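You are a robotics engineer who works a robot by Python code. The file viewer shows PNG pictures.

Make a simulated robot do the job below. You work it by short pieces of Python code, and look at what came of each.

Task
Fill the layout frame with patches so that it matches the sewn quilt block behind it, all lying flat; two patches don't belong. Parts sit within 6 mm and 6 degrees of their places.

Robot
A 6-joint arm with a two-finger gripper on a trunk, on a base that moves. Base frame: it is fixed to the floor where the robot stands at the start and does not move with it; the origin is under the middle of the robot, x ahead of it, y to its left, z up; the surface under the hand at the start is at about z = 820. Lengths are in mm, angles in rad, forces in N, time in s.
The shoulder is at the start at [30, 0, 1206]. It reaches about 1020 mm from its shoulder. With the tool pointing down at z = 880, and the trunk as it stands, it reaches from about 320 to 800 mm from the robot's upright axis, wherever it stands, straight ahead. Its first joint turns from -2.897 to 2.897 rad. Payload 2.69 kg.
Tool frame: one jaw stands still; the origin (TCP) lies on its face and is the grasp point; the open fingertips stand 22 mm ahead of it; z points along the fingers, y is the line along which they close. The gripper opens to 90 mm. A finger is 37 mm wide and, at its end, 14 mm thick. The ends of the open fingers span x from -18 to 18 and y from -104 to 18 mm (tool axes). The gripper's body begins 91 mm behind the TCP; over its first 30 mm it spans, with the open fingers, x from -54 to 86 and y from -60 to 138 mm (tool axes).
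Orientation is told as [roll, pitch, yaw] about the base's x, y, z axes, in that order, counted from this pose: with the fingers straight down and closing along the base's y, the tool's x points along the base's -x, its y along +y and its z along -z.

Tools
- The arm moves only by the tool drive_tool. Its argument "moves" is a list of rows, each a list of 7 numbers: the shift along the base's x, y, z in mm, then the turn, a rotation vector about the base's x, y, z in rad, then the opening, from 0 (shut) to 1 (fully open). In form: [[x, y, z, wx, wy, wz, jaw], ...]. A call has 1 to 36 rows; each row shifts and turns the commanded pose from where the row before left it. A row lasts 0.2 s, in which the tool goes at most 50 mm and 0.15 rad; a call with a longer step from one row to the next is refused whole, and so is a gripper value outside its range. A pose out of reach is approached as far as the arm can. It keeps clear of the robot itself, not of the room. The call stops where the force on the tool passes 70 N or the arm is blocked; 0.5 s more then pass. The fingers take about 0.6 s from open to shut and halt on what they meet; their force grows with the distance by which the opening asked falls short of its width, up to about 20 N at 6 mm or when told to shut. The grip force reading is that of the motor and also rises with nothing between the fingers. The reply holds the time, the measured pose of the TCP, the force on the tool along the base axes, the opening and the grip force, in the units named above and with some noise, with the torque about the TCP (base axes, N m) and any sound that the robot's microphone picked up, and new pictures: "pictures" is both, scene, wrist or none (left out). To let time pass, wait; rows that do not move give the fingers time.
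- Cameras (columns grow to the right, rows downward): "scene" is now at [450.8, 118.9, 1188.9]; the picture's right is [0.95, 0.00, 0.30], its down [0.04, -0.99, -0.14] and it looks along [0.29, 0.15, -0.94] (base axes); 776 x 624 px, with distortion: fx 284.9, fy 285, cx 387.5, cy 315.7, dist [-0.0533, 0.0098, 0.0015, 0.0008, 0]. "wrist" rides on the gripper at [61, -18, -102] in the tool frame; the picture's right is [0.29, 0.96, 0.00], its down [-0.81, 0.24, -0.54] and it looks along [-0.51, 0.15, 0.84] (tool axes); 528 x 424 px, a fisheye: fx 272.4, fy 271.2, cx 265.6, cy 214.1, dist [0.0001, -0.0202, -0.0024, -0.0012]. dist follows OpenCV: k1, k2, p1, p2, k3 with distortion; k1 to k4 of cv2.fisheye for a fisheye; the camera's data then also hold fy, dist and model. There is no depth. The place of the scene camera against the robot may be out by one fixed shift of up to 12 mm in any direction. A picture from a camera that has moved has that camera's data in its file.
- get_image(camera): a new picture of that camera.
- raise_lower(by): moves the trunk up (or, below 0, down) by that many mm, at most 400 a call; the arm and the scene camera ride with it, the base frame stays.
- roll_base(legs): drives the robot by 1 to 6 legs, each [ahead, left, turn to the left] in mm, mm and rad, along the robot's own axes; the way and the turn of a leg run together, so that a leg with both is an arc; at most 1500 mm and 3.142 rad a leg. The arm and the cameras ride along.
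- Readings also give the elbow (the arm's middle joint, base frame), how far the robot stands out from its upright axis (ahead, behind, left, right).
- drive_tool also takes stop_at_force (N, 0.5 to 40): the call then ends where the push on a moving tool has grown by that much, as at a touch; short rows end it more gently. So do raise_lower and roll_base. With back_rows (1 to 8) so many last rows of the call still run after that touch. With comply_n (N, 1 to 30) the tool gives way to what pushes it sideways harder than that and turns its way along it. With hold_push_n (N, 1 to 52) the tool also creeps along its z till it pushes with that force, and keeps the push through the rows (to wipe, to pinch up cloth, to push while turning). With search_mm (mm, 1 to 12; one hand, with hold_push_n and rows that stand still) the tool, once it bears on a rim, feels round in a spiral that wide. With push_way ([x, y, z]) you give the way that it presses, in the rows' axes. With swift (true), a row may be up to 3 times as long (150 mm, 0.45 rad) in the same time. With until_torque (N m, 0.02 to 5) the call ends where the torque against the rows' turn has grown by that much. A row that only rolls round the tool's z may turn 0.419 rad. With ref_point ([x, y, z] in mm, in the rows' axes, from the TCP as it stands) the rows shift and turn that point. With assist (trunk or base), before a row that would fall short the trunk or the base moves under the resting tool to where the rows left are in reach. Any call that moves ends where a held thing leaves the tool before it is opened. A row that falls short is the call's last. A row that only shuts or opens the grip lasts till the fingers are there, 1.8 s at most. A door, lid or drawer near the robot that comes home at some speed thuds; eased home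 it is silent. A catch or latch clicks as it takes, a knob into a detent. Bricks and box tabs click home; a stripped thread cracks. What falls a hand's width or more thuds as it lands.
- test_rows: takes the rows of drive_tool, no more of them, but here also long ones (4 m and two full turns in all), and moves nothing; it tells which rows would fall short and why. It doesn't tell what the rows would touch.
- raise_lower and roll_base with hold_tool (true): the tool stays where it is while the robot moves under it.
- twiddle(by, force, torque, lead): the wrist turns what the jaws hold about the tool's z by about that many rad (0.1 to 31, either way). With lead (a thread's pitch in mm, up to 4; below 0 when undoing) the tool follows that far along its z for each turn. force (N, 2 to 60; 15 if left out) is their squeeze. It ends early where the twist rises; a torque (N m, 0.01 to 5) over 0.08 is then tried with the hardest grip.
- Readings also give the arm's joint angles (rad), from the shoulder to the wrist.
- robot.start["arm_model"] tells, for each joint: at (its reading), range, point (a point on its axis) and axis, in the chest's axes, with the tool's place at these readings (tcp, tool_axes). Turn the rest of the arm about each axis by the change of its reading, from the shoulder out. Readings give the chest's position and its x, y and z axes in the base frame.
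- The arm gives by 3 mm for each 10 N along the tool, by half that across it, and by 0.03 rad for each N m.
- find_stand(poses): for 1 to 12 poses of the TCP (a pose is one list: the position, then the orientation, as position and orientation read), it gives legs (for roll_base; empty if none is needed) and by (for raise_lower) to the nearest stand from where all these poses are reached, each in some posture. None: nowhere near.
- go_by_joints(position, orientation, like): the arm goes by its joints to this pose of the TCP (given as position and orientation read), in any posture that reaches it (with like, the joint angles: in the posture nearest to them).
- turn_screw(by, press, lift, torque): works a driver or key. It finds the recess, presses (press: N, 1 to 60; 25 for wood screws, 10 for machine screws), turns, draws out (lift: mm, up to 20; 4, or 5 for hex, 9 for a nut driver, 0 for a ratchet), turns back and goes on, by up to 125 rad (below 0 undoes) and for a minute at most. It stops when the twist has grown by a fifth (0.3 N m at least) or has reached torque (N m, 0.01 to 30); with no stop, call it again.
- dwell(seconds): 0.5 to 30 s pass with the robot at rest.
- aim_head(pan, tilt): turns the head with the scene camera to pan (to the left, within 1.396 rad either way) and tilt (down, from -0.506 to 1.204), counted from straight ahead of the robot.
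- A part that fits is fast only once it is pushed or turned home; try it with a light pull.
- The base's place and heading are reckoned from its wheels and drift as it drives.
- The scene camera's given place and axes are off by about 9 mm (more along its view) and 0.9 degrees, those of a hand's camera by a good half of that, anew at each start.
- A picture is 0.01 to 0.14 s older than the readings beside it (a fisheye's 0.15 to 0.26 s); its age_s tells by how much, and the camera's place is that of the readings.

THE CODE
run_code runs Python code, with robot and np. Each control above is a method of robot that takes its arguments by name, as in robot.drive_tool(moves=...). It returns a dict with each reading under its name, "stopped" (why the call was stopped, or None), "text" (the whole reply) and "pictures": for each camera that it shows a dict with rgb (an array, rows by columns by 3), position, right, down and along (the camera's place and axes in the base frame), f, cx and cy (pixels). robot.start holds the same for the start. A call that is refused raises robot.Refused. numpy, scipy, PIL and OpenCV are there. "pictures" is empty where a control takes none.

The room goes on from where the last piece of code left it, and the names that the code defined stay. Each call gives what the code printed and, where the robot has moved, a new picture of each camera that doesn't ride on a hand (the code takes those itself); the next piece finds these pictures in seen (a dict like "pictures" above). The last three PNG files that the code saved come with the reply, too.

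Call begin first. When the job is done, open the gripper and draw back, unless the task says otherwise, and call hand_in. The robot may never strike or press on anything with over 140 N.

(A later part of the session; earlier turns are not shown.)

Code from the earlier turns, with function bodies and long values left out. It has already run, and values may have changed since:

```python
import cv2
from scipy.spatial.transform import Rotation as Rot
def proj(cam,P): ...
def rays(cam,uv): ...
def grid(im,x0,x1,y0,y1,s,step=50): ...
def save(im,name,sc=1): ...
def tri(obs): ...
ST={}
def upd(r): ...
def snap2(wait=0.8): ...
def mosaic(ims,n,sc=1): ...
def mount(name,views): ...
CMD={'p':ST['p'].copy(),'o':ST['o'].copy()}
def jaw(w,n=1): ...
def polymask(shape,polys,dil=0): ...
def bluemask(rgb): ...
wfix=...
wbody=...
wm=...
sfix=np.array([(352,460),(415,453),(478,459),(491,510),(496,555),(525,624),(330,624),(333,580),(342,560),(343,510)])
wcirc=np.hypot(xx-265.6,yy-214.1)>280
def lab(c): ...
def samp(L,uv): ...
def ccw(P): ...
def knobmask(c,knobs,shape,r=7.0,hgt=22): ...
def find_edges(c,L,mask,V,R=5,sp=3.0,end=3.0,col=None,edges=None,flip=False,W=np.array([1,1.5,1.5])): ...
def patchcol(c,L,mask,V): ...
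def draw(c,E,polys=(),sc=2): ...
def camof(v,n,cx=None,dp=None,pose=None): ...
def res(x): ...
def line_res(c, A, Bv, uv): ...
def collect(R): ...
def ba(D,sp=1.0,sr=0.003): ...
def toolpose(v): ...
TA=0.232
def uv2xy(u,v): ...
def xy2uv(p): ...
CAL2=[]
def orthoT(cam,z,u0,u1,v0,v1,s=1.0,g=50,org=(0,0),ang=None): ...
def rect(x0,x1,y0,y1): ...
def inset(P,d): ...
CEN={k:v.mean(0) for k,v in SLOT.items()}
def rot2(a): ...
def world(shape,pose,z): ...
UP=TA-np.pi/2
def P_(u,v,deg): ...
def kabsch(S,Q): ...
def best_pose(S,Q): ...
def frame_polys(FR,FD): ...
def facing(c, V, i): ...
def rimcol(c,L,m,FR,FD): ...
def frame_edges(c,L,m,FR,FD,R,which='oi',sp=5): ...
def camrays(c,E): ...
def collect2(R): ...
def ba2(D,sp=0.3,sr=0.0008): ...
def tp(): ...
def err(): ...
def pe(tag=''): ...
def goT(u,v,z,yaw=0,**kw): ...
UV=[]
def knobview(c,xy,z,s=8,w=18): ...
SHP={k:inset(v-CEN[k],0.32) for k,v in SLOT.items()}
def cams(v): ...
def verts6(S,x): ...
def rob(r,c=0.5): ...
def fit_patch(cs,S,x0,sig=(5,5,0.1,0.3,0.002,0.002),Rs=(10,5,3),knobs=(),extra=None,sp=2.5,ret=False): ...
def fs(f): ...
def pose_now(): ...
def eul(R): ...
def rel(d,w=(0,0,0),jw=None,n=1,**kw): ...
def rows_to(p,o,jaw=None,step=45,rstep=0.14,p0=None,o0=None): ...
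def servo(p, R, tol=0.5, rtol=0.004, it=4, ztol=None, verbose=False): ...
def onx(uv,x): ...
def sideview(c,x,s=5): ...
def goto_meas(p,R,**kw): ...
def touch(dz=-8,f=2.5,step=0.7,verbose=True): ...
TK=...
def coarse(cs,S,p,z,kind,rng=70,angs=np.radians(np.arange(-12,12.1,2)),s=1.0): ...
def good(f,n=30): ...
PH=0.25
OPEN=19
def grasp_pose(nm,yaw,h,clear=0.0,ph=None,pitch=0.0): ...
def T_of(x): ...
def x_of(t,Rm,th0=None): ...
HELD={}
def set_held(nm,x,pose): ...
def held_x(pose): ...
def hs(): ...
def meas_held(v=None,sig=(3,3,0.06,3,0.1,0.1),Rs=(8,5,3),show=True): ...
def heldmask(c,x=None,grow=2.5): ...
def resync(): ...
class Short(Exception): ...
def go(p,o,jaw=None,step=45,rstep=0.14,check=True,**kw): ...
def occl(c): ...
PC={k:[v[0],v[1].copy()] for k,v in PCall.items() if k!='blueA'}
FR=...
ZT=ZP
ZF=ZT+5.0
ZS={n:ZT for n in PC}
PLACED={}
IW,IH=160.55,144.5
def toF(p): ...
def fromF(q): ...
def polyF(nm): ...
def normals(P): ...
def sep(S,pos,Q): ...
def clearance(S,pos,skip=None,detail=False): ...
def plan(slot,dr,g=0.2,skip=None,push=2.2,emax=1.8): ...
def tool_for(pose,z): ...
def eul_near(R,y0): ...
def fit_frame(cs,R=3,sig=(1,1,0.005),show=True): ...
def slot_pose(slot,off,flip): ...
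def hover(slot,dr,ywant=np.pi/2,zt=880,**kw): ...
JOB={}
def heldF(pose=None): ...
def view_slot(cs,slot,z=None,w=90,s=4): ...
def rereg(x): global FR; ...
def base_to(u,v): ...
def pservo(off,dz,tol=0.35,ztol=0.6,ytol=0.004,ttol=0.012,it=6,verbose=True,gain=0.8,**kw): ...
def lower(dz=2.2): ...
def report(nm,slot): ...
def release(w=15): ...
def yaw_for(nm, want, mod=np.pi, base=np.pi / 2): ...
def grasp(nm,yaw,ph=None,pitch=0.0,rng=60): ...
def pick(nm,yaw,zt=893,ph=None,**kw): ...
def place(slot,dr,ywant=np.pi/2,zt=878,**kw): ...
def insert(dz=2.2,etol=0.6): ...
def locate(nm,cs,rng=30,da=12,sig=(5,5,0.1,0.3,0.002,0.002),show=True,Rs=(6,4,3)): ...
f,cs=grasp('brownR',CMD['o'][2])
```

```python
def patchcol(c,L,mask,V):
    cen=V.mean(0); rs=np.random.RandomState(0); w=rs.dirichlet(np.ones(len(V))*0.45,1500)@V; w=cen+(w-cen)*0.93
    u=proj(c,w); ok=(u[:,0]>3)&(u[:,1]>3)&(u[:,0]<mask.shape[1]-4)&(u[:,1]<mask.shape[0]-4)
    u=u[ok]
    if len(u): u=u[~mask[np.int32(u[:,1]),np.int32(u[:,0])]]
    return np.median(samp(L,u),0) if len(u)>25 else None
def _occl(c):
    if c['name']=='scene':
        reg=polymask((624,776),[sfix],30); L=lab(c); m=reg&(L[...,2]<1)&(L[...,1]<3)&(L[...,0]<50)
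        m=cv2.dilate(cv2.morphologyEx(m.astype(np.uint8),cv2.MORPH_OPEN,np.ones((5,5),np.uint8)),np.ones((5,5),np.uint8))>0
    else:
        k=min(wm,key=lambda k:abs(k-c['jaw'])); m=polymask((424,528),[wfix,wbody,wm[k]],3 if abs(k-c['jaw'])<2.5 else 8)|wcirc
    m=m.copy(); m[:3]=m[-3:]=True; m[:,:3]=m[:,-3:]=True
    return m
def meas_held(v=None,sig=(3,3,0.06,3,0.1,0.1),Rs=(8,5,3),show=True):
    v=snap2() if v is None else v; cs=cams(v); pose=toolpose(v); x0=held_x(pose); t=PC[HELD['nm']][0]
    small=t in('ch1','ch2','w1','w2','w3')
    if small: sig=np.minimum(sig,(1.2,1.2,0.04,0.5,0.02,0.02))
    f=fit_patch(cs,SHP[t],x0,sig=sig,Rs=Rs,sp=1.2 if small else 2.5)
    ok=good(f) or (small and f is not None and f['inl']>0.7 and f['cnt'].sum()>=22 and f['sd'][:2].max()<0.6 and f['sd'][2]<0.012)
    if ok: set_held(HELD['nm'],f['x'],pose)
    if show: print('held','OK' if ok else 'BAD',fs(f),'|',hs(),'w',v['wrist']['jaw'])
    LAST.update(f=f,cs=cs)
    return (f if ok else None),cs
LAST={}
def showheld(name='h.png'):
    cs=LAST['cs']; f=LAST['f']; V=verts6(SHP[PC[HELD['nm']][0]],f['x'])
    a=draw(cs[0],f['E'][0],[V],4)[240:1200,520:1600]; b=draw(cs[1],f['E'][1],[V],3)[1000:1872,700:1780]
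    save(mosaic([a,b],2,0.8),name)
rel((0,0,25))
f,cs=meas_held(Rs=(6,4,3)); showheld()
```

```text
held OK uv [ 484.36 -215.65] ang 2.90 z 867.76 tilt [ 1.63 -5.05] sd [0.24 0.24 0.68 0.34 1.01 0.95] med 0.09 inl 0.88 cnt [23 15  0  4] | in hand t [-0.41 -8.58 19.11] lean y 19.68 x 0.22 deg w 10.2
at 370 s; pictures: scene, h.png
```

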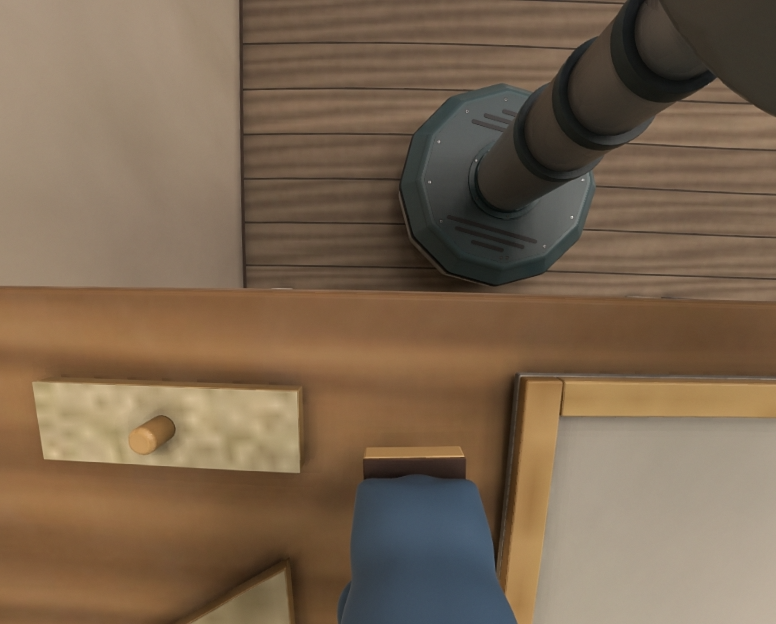

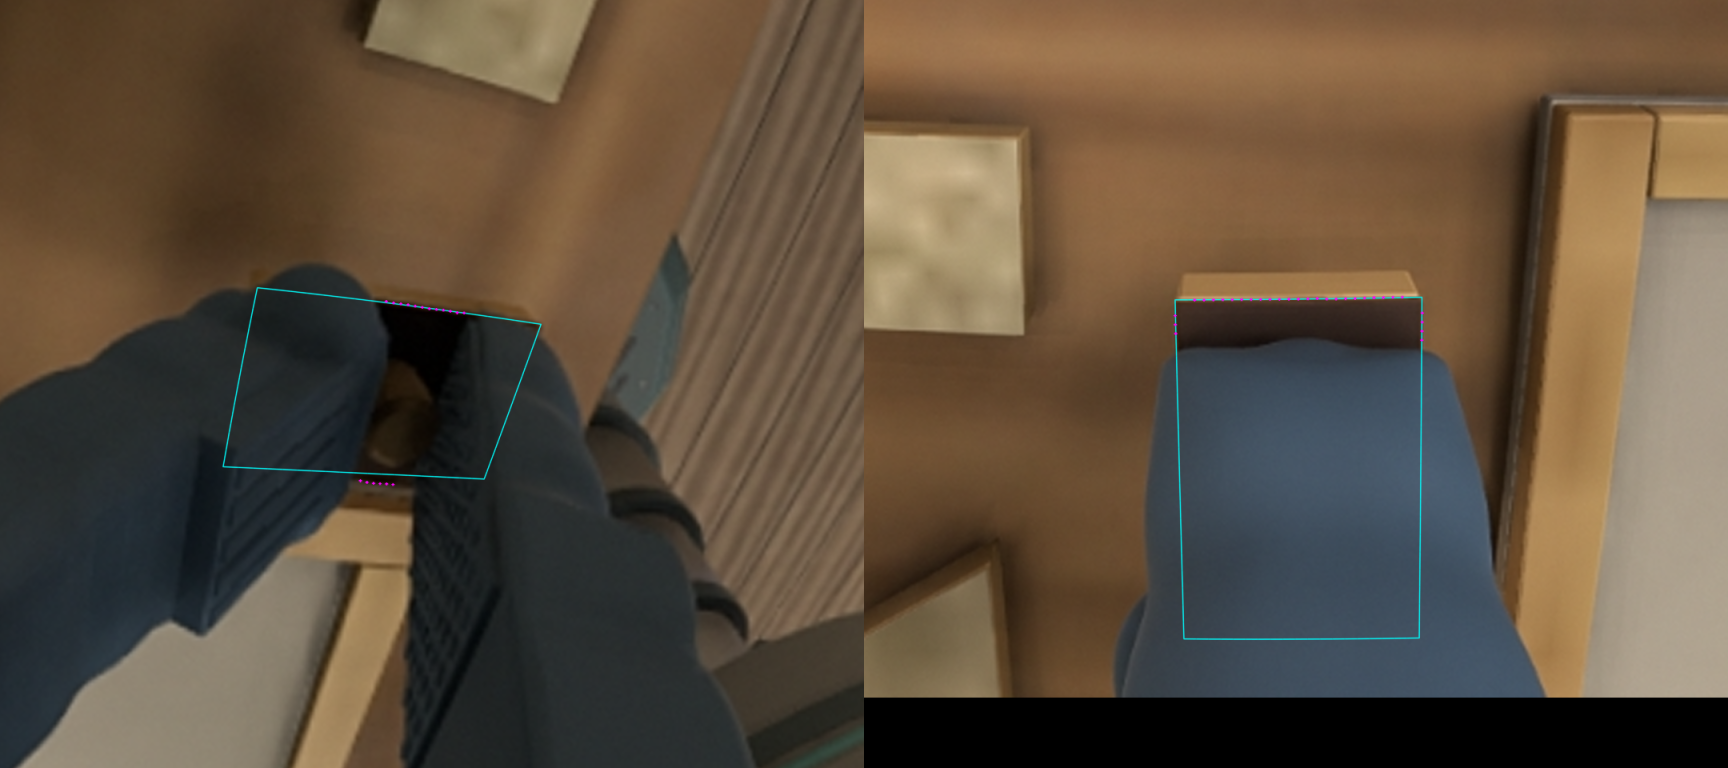

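```python
f,cs=place('ch1',(-1,1))
save(view_slot(cs,'ch1'),'o.png')
```

```text
plan ch1 target [-1.1  0.6] {'T': 0.22, 'sky1': 0.3} entry [ 0.4 -1. ] {'T': 1.82, 'sky1': 1.8}
held OK uv [722.79  59.33] ang 0.55 z 847.02 tilt [-0.63  0.06] sd [0.25 0.2  0.52 0.33 0.81 1.07] med 0.08 inl 1.00 cnt [23 16  0  2] | in hand t [-0.33 -8.66 19.23] lean y 19.57 x -0.30 deg w 10.2
frame shift [-0.22  0.16] deg 0.019 med 0.05 [ 0  0 53 74]
entry [ 0.47 -1.05 -0.22 10.24 -0.22 -0.08]
down  [ 1.5  -1.85 -0.21  2.23 -0.23 -0.07]
home  True [-1.06  0.49  0.22  2.58 -0.32 -0.04] [0.2, -1.18, -0.02]
open 15.4 [-0.58, 0.07, 0.0] [-1.65  0.54  0.22  2.2   0.12  0.16]
brownR OK uv [724.99  61.52] ang 0.40 z 832.58 tilt [1.37 0.18] sd [0.11 0.13 0.47 0.41 1.02 1.  ] med 0.25 inl 0.82 cnt [22 21  2  9] moved 0.39
frame shift [-0.13  0.09] deg 0.014 med 0.04 [ 0  0 59 79]
>> ch1 off [-1.01  0.88] deg -0.36 {'T': -0.16, 'sky1': 0.29}
at 389 s; pictures: scene, o.png
```

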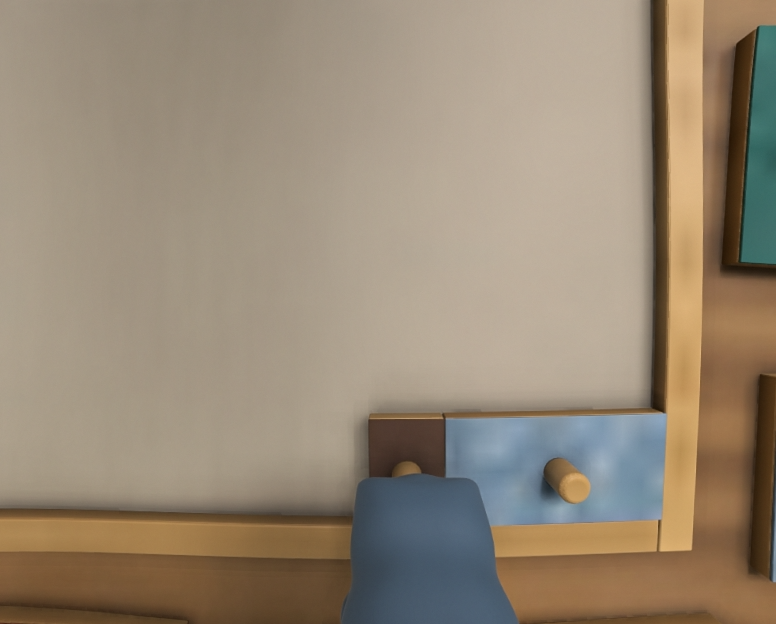

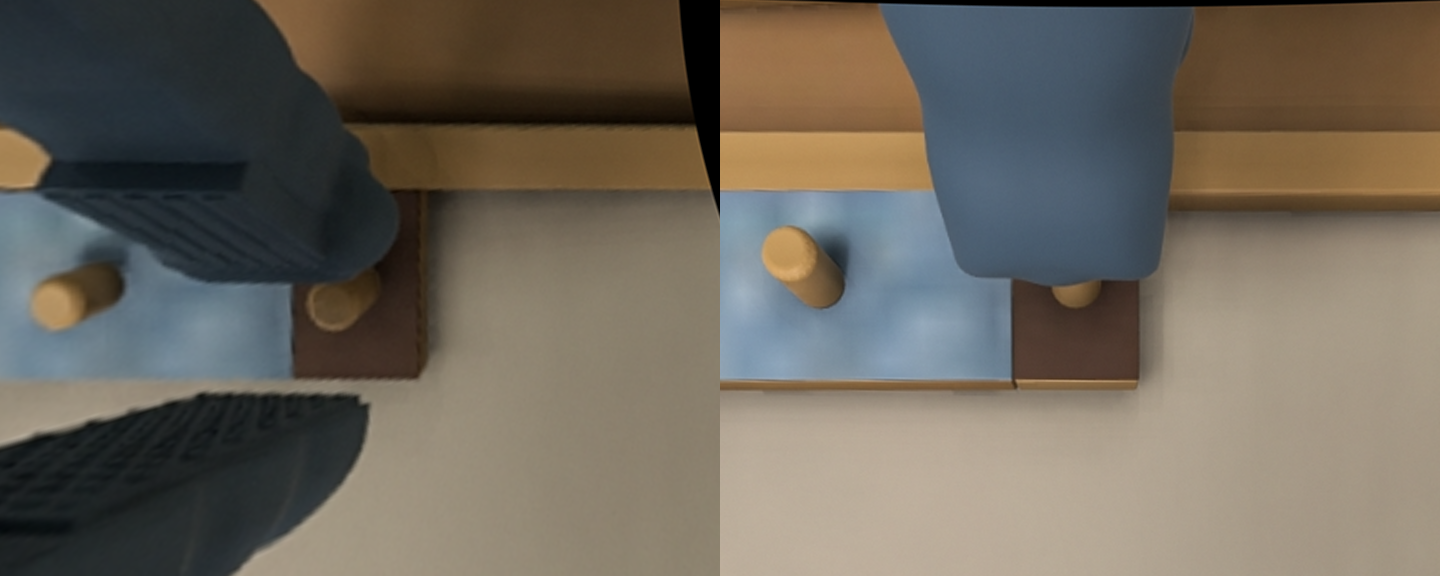

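```python
f,cs=pick('blueB',yaw_for('blueB',np.pi/2,base=0)); assert f
rel((0,0,25)); go(np.r_[uv2xy(715,60),900],CMD['o'])
f,cs=place('sky2',(-1,1),ywant=0)
save(view_slot(cs,'sky2'),'o.png')
```

```text
blueB OK uv [733.07 254.85] ang 90.19 z 827.52 tilt [-0.01  0.01] sd [0.07 0.07 0.12 0.16 0.11 0.11] med 0.07 inl 1.00 cnt [53 12 24 26] moved 0.16
tip height 1.40 width 10.3 force 20.0
held OK uv [731.67 255.22] ang 90.30 z 841.56 tilt [ 0.57 -0.97] sd [0.07 0.11 0.21 0.35 0.36 0.53] med 0.09 inl 1.00 cnt [49  8 18 30] | in hand t [-1.23 -8.42 20.32] lean y 15.44 x 0.24 deg w 10.3
plan sky2 target [-1.3  0.6] {'T': 0.22, 'ch1': 0.2} entry [ 0.3 -1. ] {'T': 1.82, 'ch1': 1.81}
held OK uv [723.57  -4.57] ang 1.01 z 848.71 tilt [-0.1   0.16] sd [0.09 0.07 0.18 0.28 0.43 0.38] med 0.13 inl 0.99 cnt [50  8 14 31] | in hand t [-1.2  -8.5  20.41] lean y 15.49 x -0.10 deg w 10.3
frame shift [-0.    0.18] deg 0.038 med 0.12 [ 0  0 88  0]
entry [ 0.14 -0.72 -0.25 10.29 -0.04  0.05]
down  [ 0.48 -1.37 -0.24  1.97 -0.04  0.09]
home  True [-1.36  0.63  0.25  2.48  0.05 -0.24] [0.5, 0.09, -0.42]
open 15.0 [-0.1, -0.23, 0.11] [-1.24  0.6   0.25  2.27  0.03 -0.18]
blueB OK uv [725.71  -3.28] ang 0.76 z 832.41 tilt [0.4 0.1] sd [0.1  0.09 0.2  0.38 0.64 0.5 ] med 0.08 inl 1.00 cnt [53 12 21 25] moved 1.14
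frame shift [-0.25  0.14] deg 0.038 med 0.09 [ 0  7 96  0]
>> sky2 off [-0.22  0.73] deg -0.00 {'T': 0.08, 'ch1': 1.29}
at 431 s; pictures: scene, o.png
```

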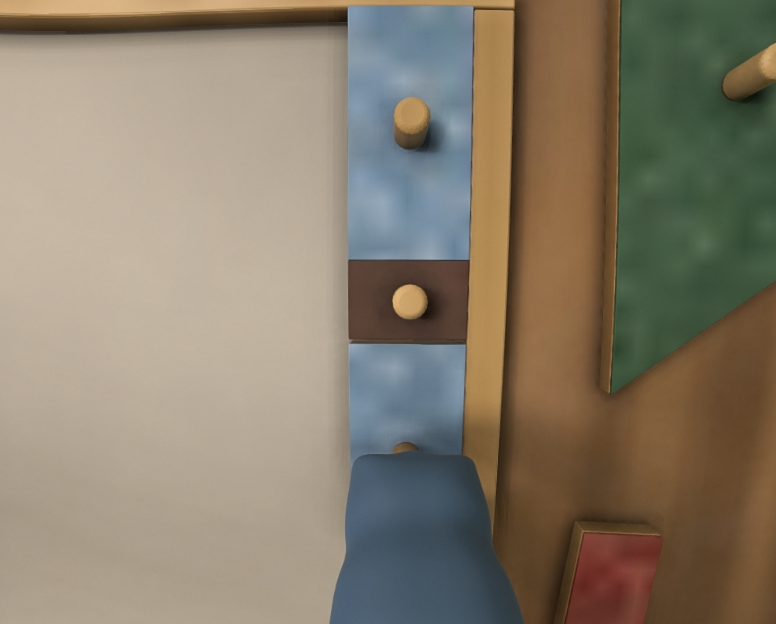

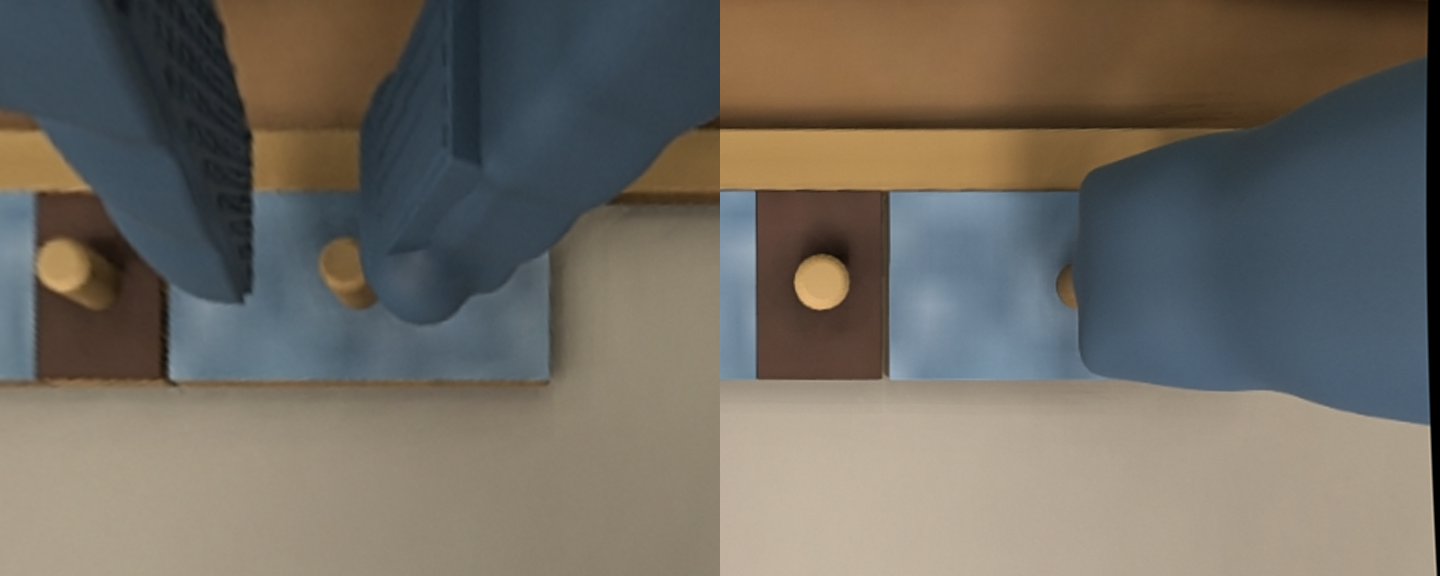

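```python
rel((0,0,50))
FV=[]
for u,v,z,ph,yw in [(830,-110,940,0,0),(880,60,940,0,0.3),(890,170,940,0,1.3),(900,200,1040,0,1.57),(780,180,1100,0,1.0)]:
    r=go(np.r_[uv2xy(u,v),z],(ph,0,TA+yw)); FV.append(snap2())
save(mosaic([v['wrist']['rgb'] for v in FV],3,1.2),'w.png')
save(mosaic([v['scene']['rgb'] for v in FV],3,0.75),'s.png')
```

```text
at 444 s; pictures: scene, w.png, s.png
```

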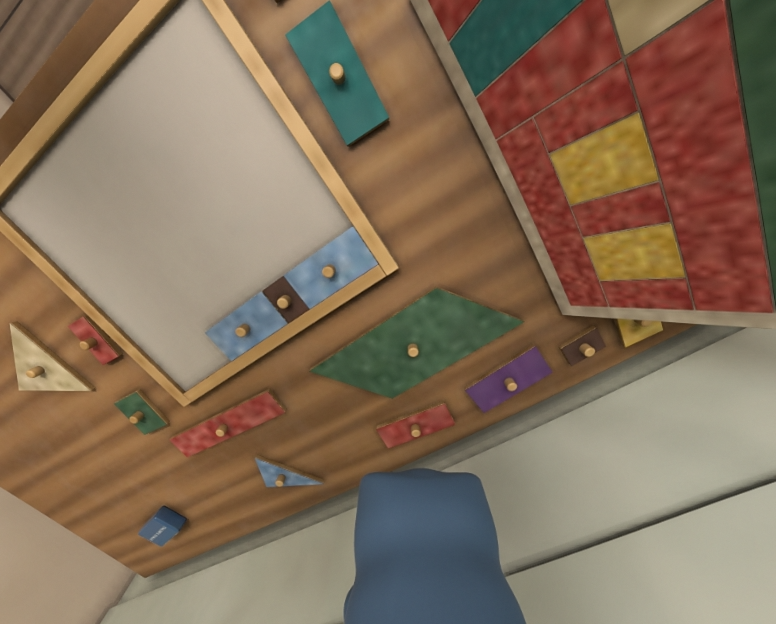

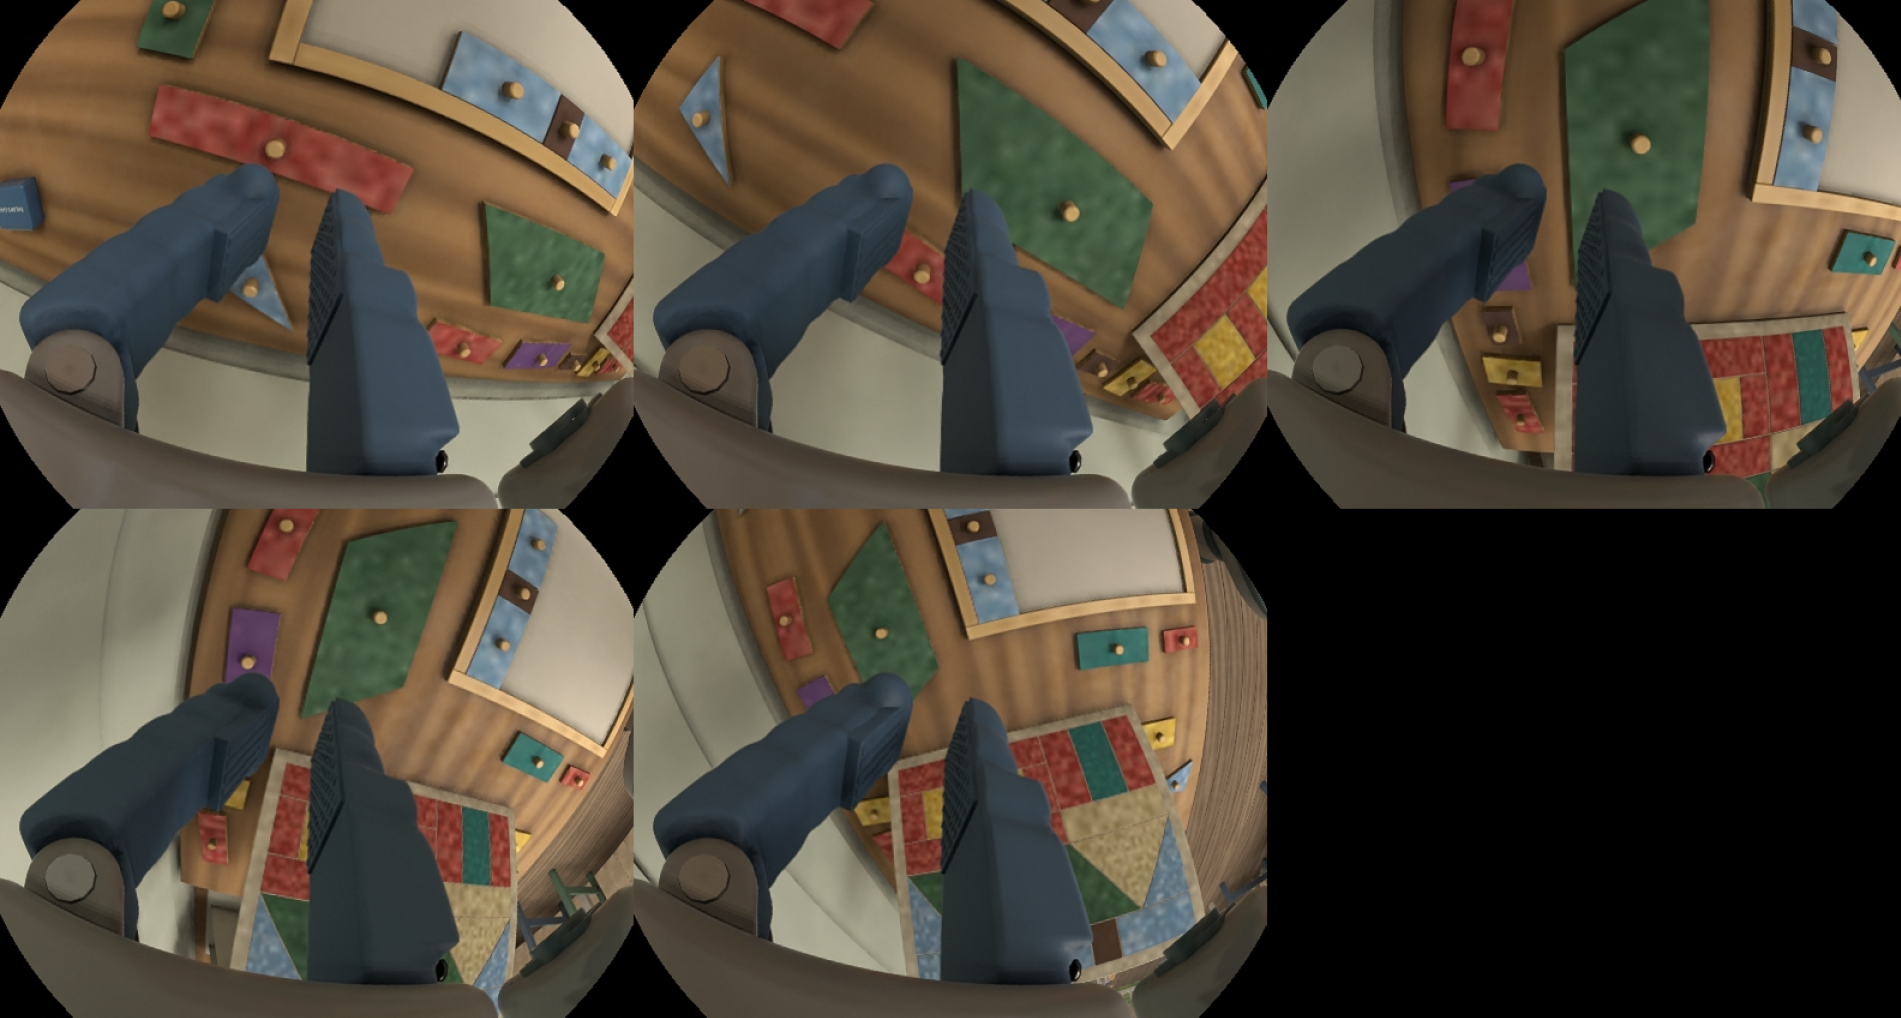

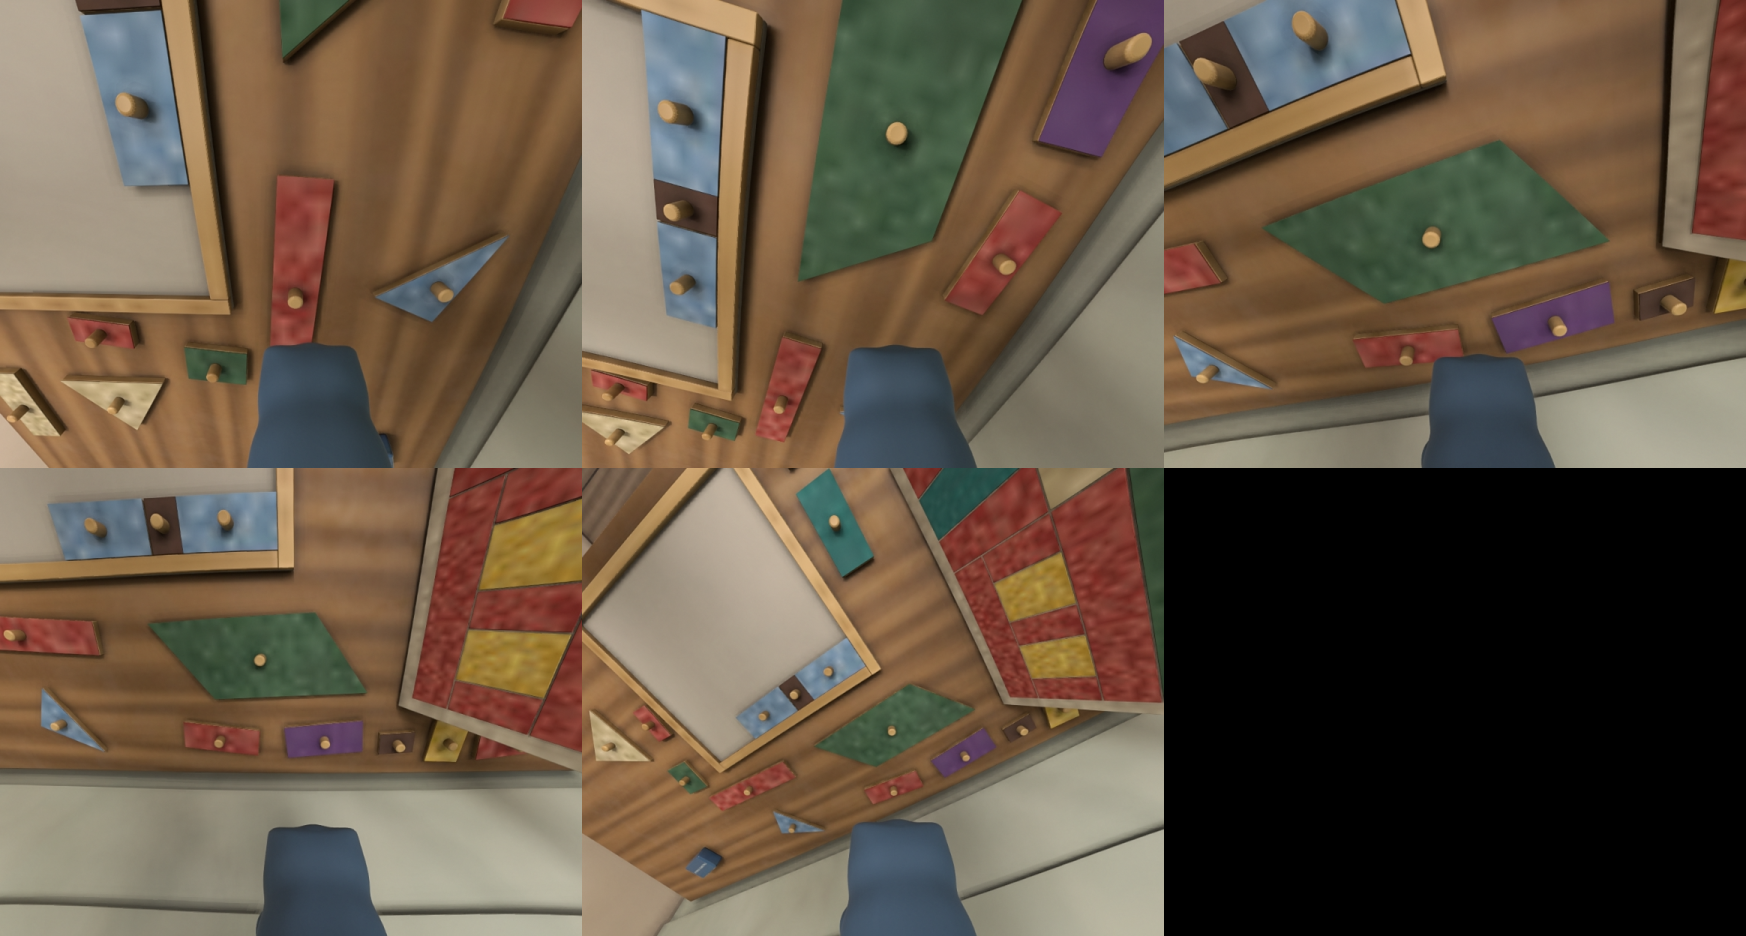

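```python
def ray_uz(c,uv):
    d=rays(c,np.array(uv,float))[0]; a=FR[2]+np.pi/2; n=np.array([np.cos(a),np.sin(a)])
    return np.array([c['position'][:2]@n,c['position'][2]]),np.array([d[:2]@n,d[2]])
def isect(L):
    A=np.zeros((2,2));b=np.zeros(2)
    for o,d in L:
        d=d/np.linalg.norm(d); M=np.eye(2)-np.outer(d,d); A+=M;b+=M@o
    return np.linalg.solve(A,b)
s2,s3,s4=[camof(FV[i],'scene') for i in (2,3,4)]
print('upper',isect([ray_uz(s2,(30,595)),ray_uz(s2,(740,483)),ray_uz(s3,(100,424)),ray_uz(s3,(600,429)),ray_uz(s4,(200,567)),ray_uz(s4,(700,347))]))
print('lower',isect([ray_uz(s3,(100,585)),ray_uz(s3,(650,592)),ray_uz(s4,(520,569)),ray_uz(s4,(760,487))]))
save(mosaic([orthoT(s3,ZT,780,1060,-260,600,1.9),orthoT(camof(FV[2],'wrist'),ZT,780,1060,-260,600,1.9)],1),'o.png')
def wallview(c,u,s=1.0):
    a=FR[2]+np.pi/2; V,Z=np.meshgrid(np.arange(700,-100,-1/s),np.arange(1250,700,-1/s)); P=np.stack([u*np.cos(a)-V*np.sin(a),u*np.sin(a)+V*np.cos(a),Z],-1)
    uv=proj(c,P).astype(np.float32); return grid(cv2.remap(c['rgb'],uv[...,0],uv[...,1],cv2.INTER_CUBIC),700,1250,-100,700,s)
save(mosaic([wallview(c,1040) for c in (s2,s3,s4,camof(FV[3],'wrist'))],2),'o2.png')
```

```text
upper [1033.25259262  848.27027184]
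lower [1011.74916068  996.50015769]
at 444 s; pictures: o.png, o2.png
```

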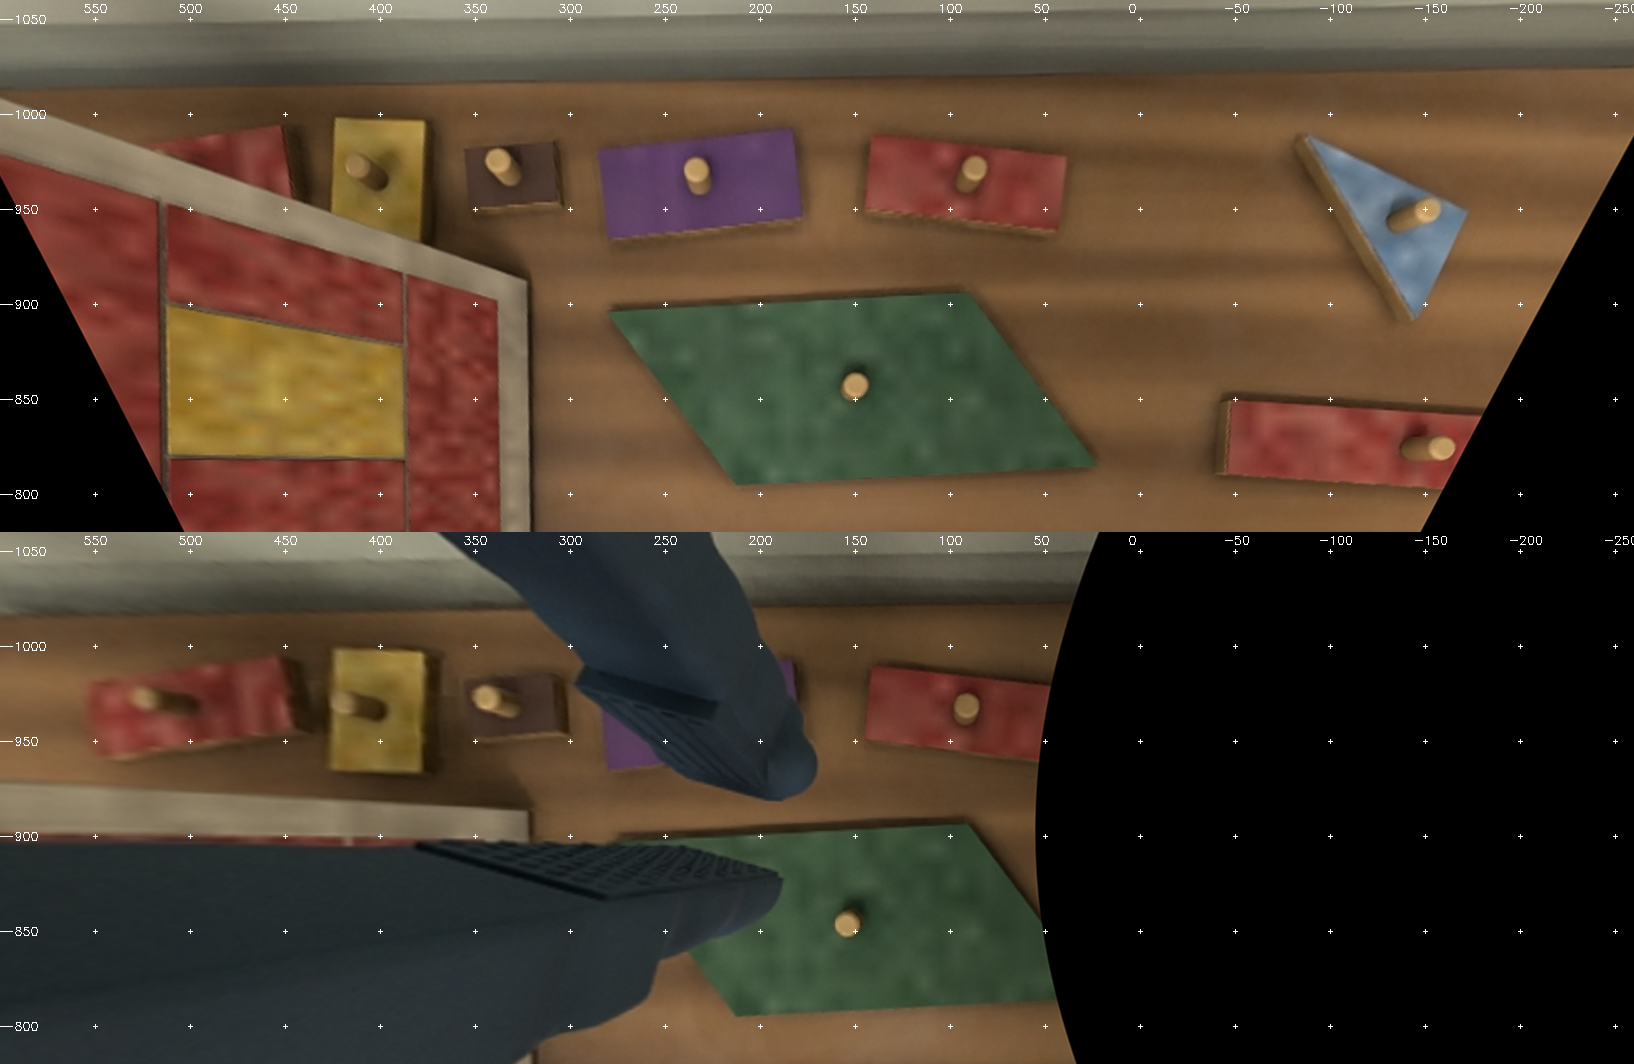

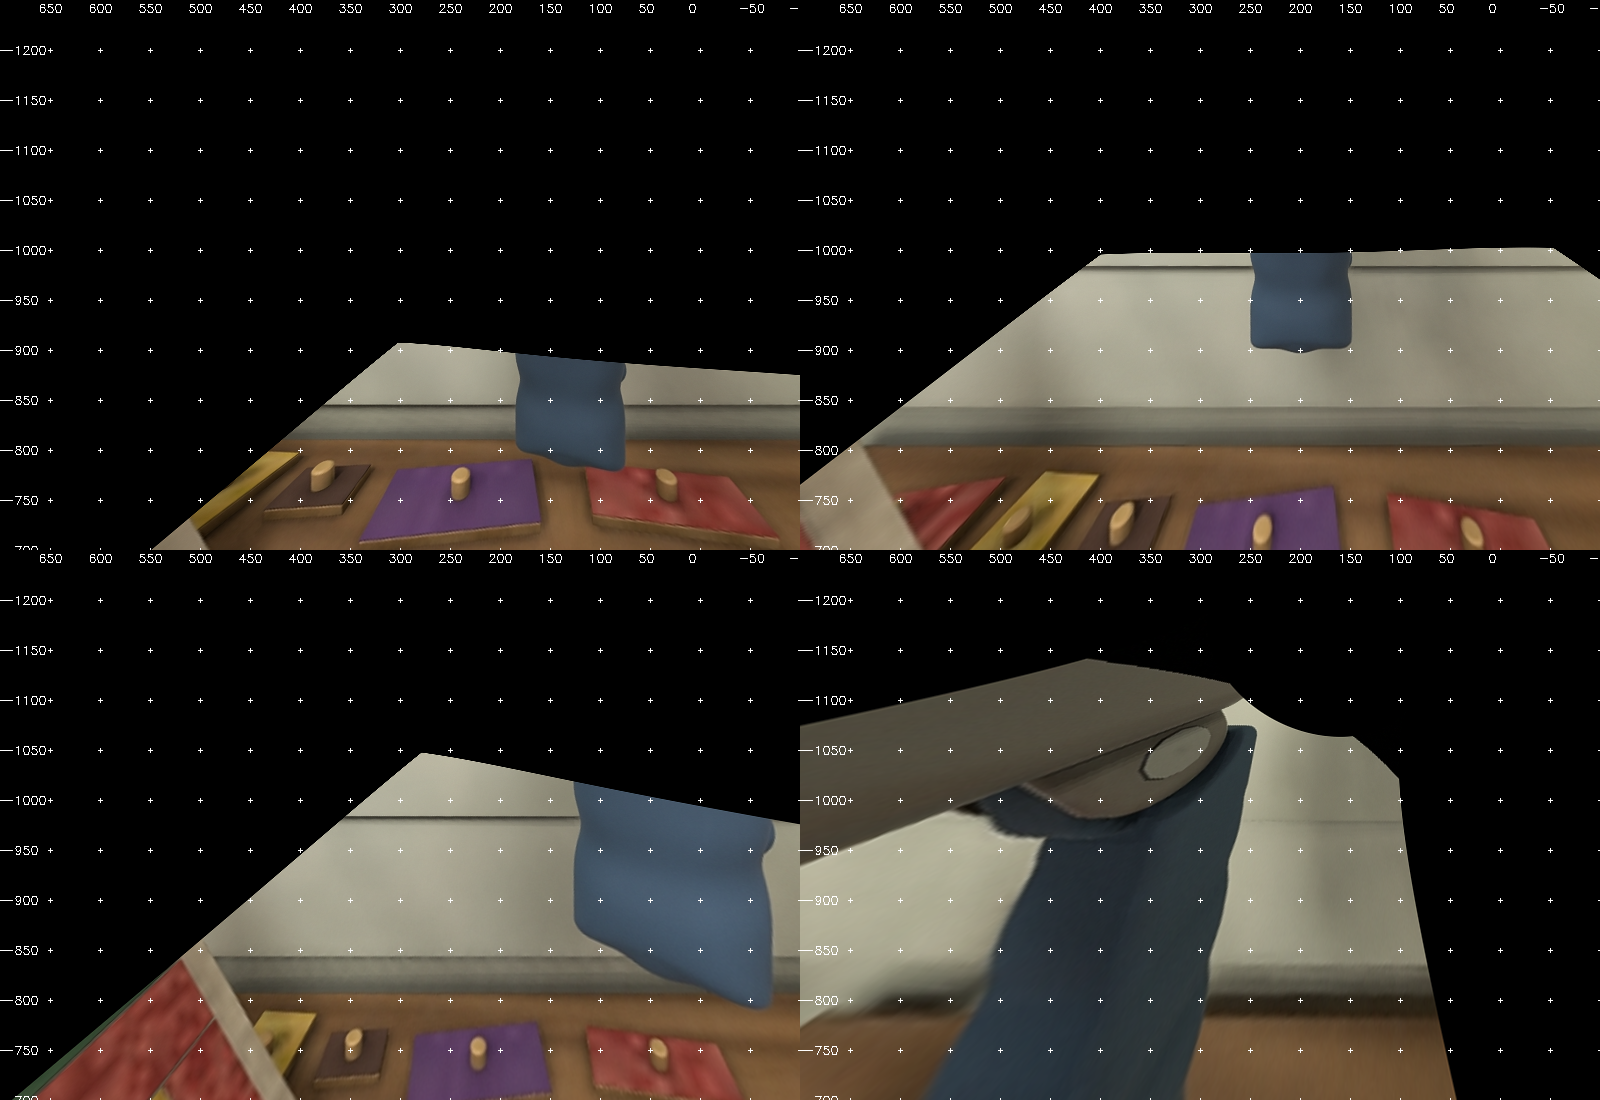

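```python
w3,w4=camof(FV[3],'wrist'),camof(FV[4],'wrist')
def tuv(obs):
    P,e=tri(obs); return np.r_[xy2uv(P),P[2]].round(1),np.abs(e).max()
print('BR outer',tuv([(s4,(563,314)),(s3,((399)/.75,(706-468)/.75)),(s2,((1663-1164)/.75,246/.75))]))
print('sill/w3 corner',tuv([(s4,(608,308)),(s3,(447/.75,(708-468)/.75))]))
print('w3/band corner',tuv([(s4,(693,310)),(s3,(531/.75,(734-468)/.75))]))
print('doorR/crect/band',tuv([(s4,(625,61)),(s3,(506/.75,(476-468)/.75))]))
# behind, from the first stand
b=camof(UV[2],'scene'); bw=camof(UV[2],'wrist')
save(UV[2]['scene']['rgb'][350:624,480:776],'z.png',3)
def sideT(c,u,s=1.5):
    V,Z=np.meshgrid(np.arange(650,250,-1/s),np.arange(1200,780,-1/s)); P=np.stack([u*np.cos(TA)-V*np.sin(TA),u*np.sin(TA)+V*np.cos(TA),Z],-1)
    uv=proj(c,P).astype(np.float32); return grid(cv2.remap(c['rgb'],uv[...,0],uv[...,1],cv2.INTER_CUBIC),780,1200,250,650,s)
save(mosaic([sideT(b,560),sideT(b,635),sideT(bw,837),sideT(camof(CAL2[8],'wrist'),560),sideT(w4,912),sideT(camof(CAL2[8],'wrist'),912)],3),'o.png')
```

```text
BR outer (array([914.2, 325.7, 824.8]), np.float64(0.4))
sill/w3 corner (array([894.5, 346.8, 880. ]), np.float64(0.2))
w3/band corner (array([893.5, 378.7, 934.2]), np.float64(0.7))
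doorR/crect/band (array([708.7, 369.9, 895.4]), np.float64(90.1))
at 444 s; pictures: z.png, o.png
```

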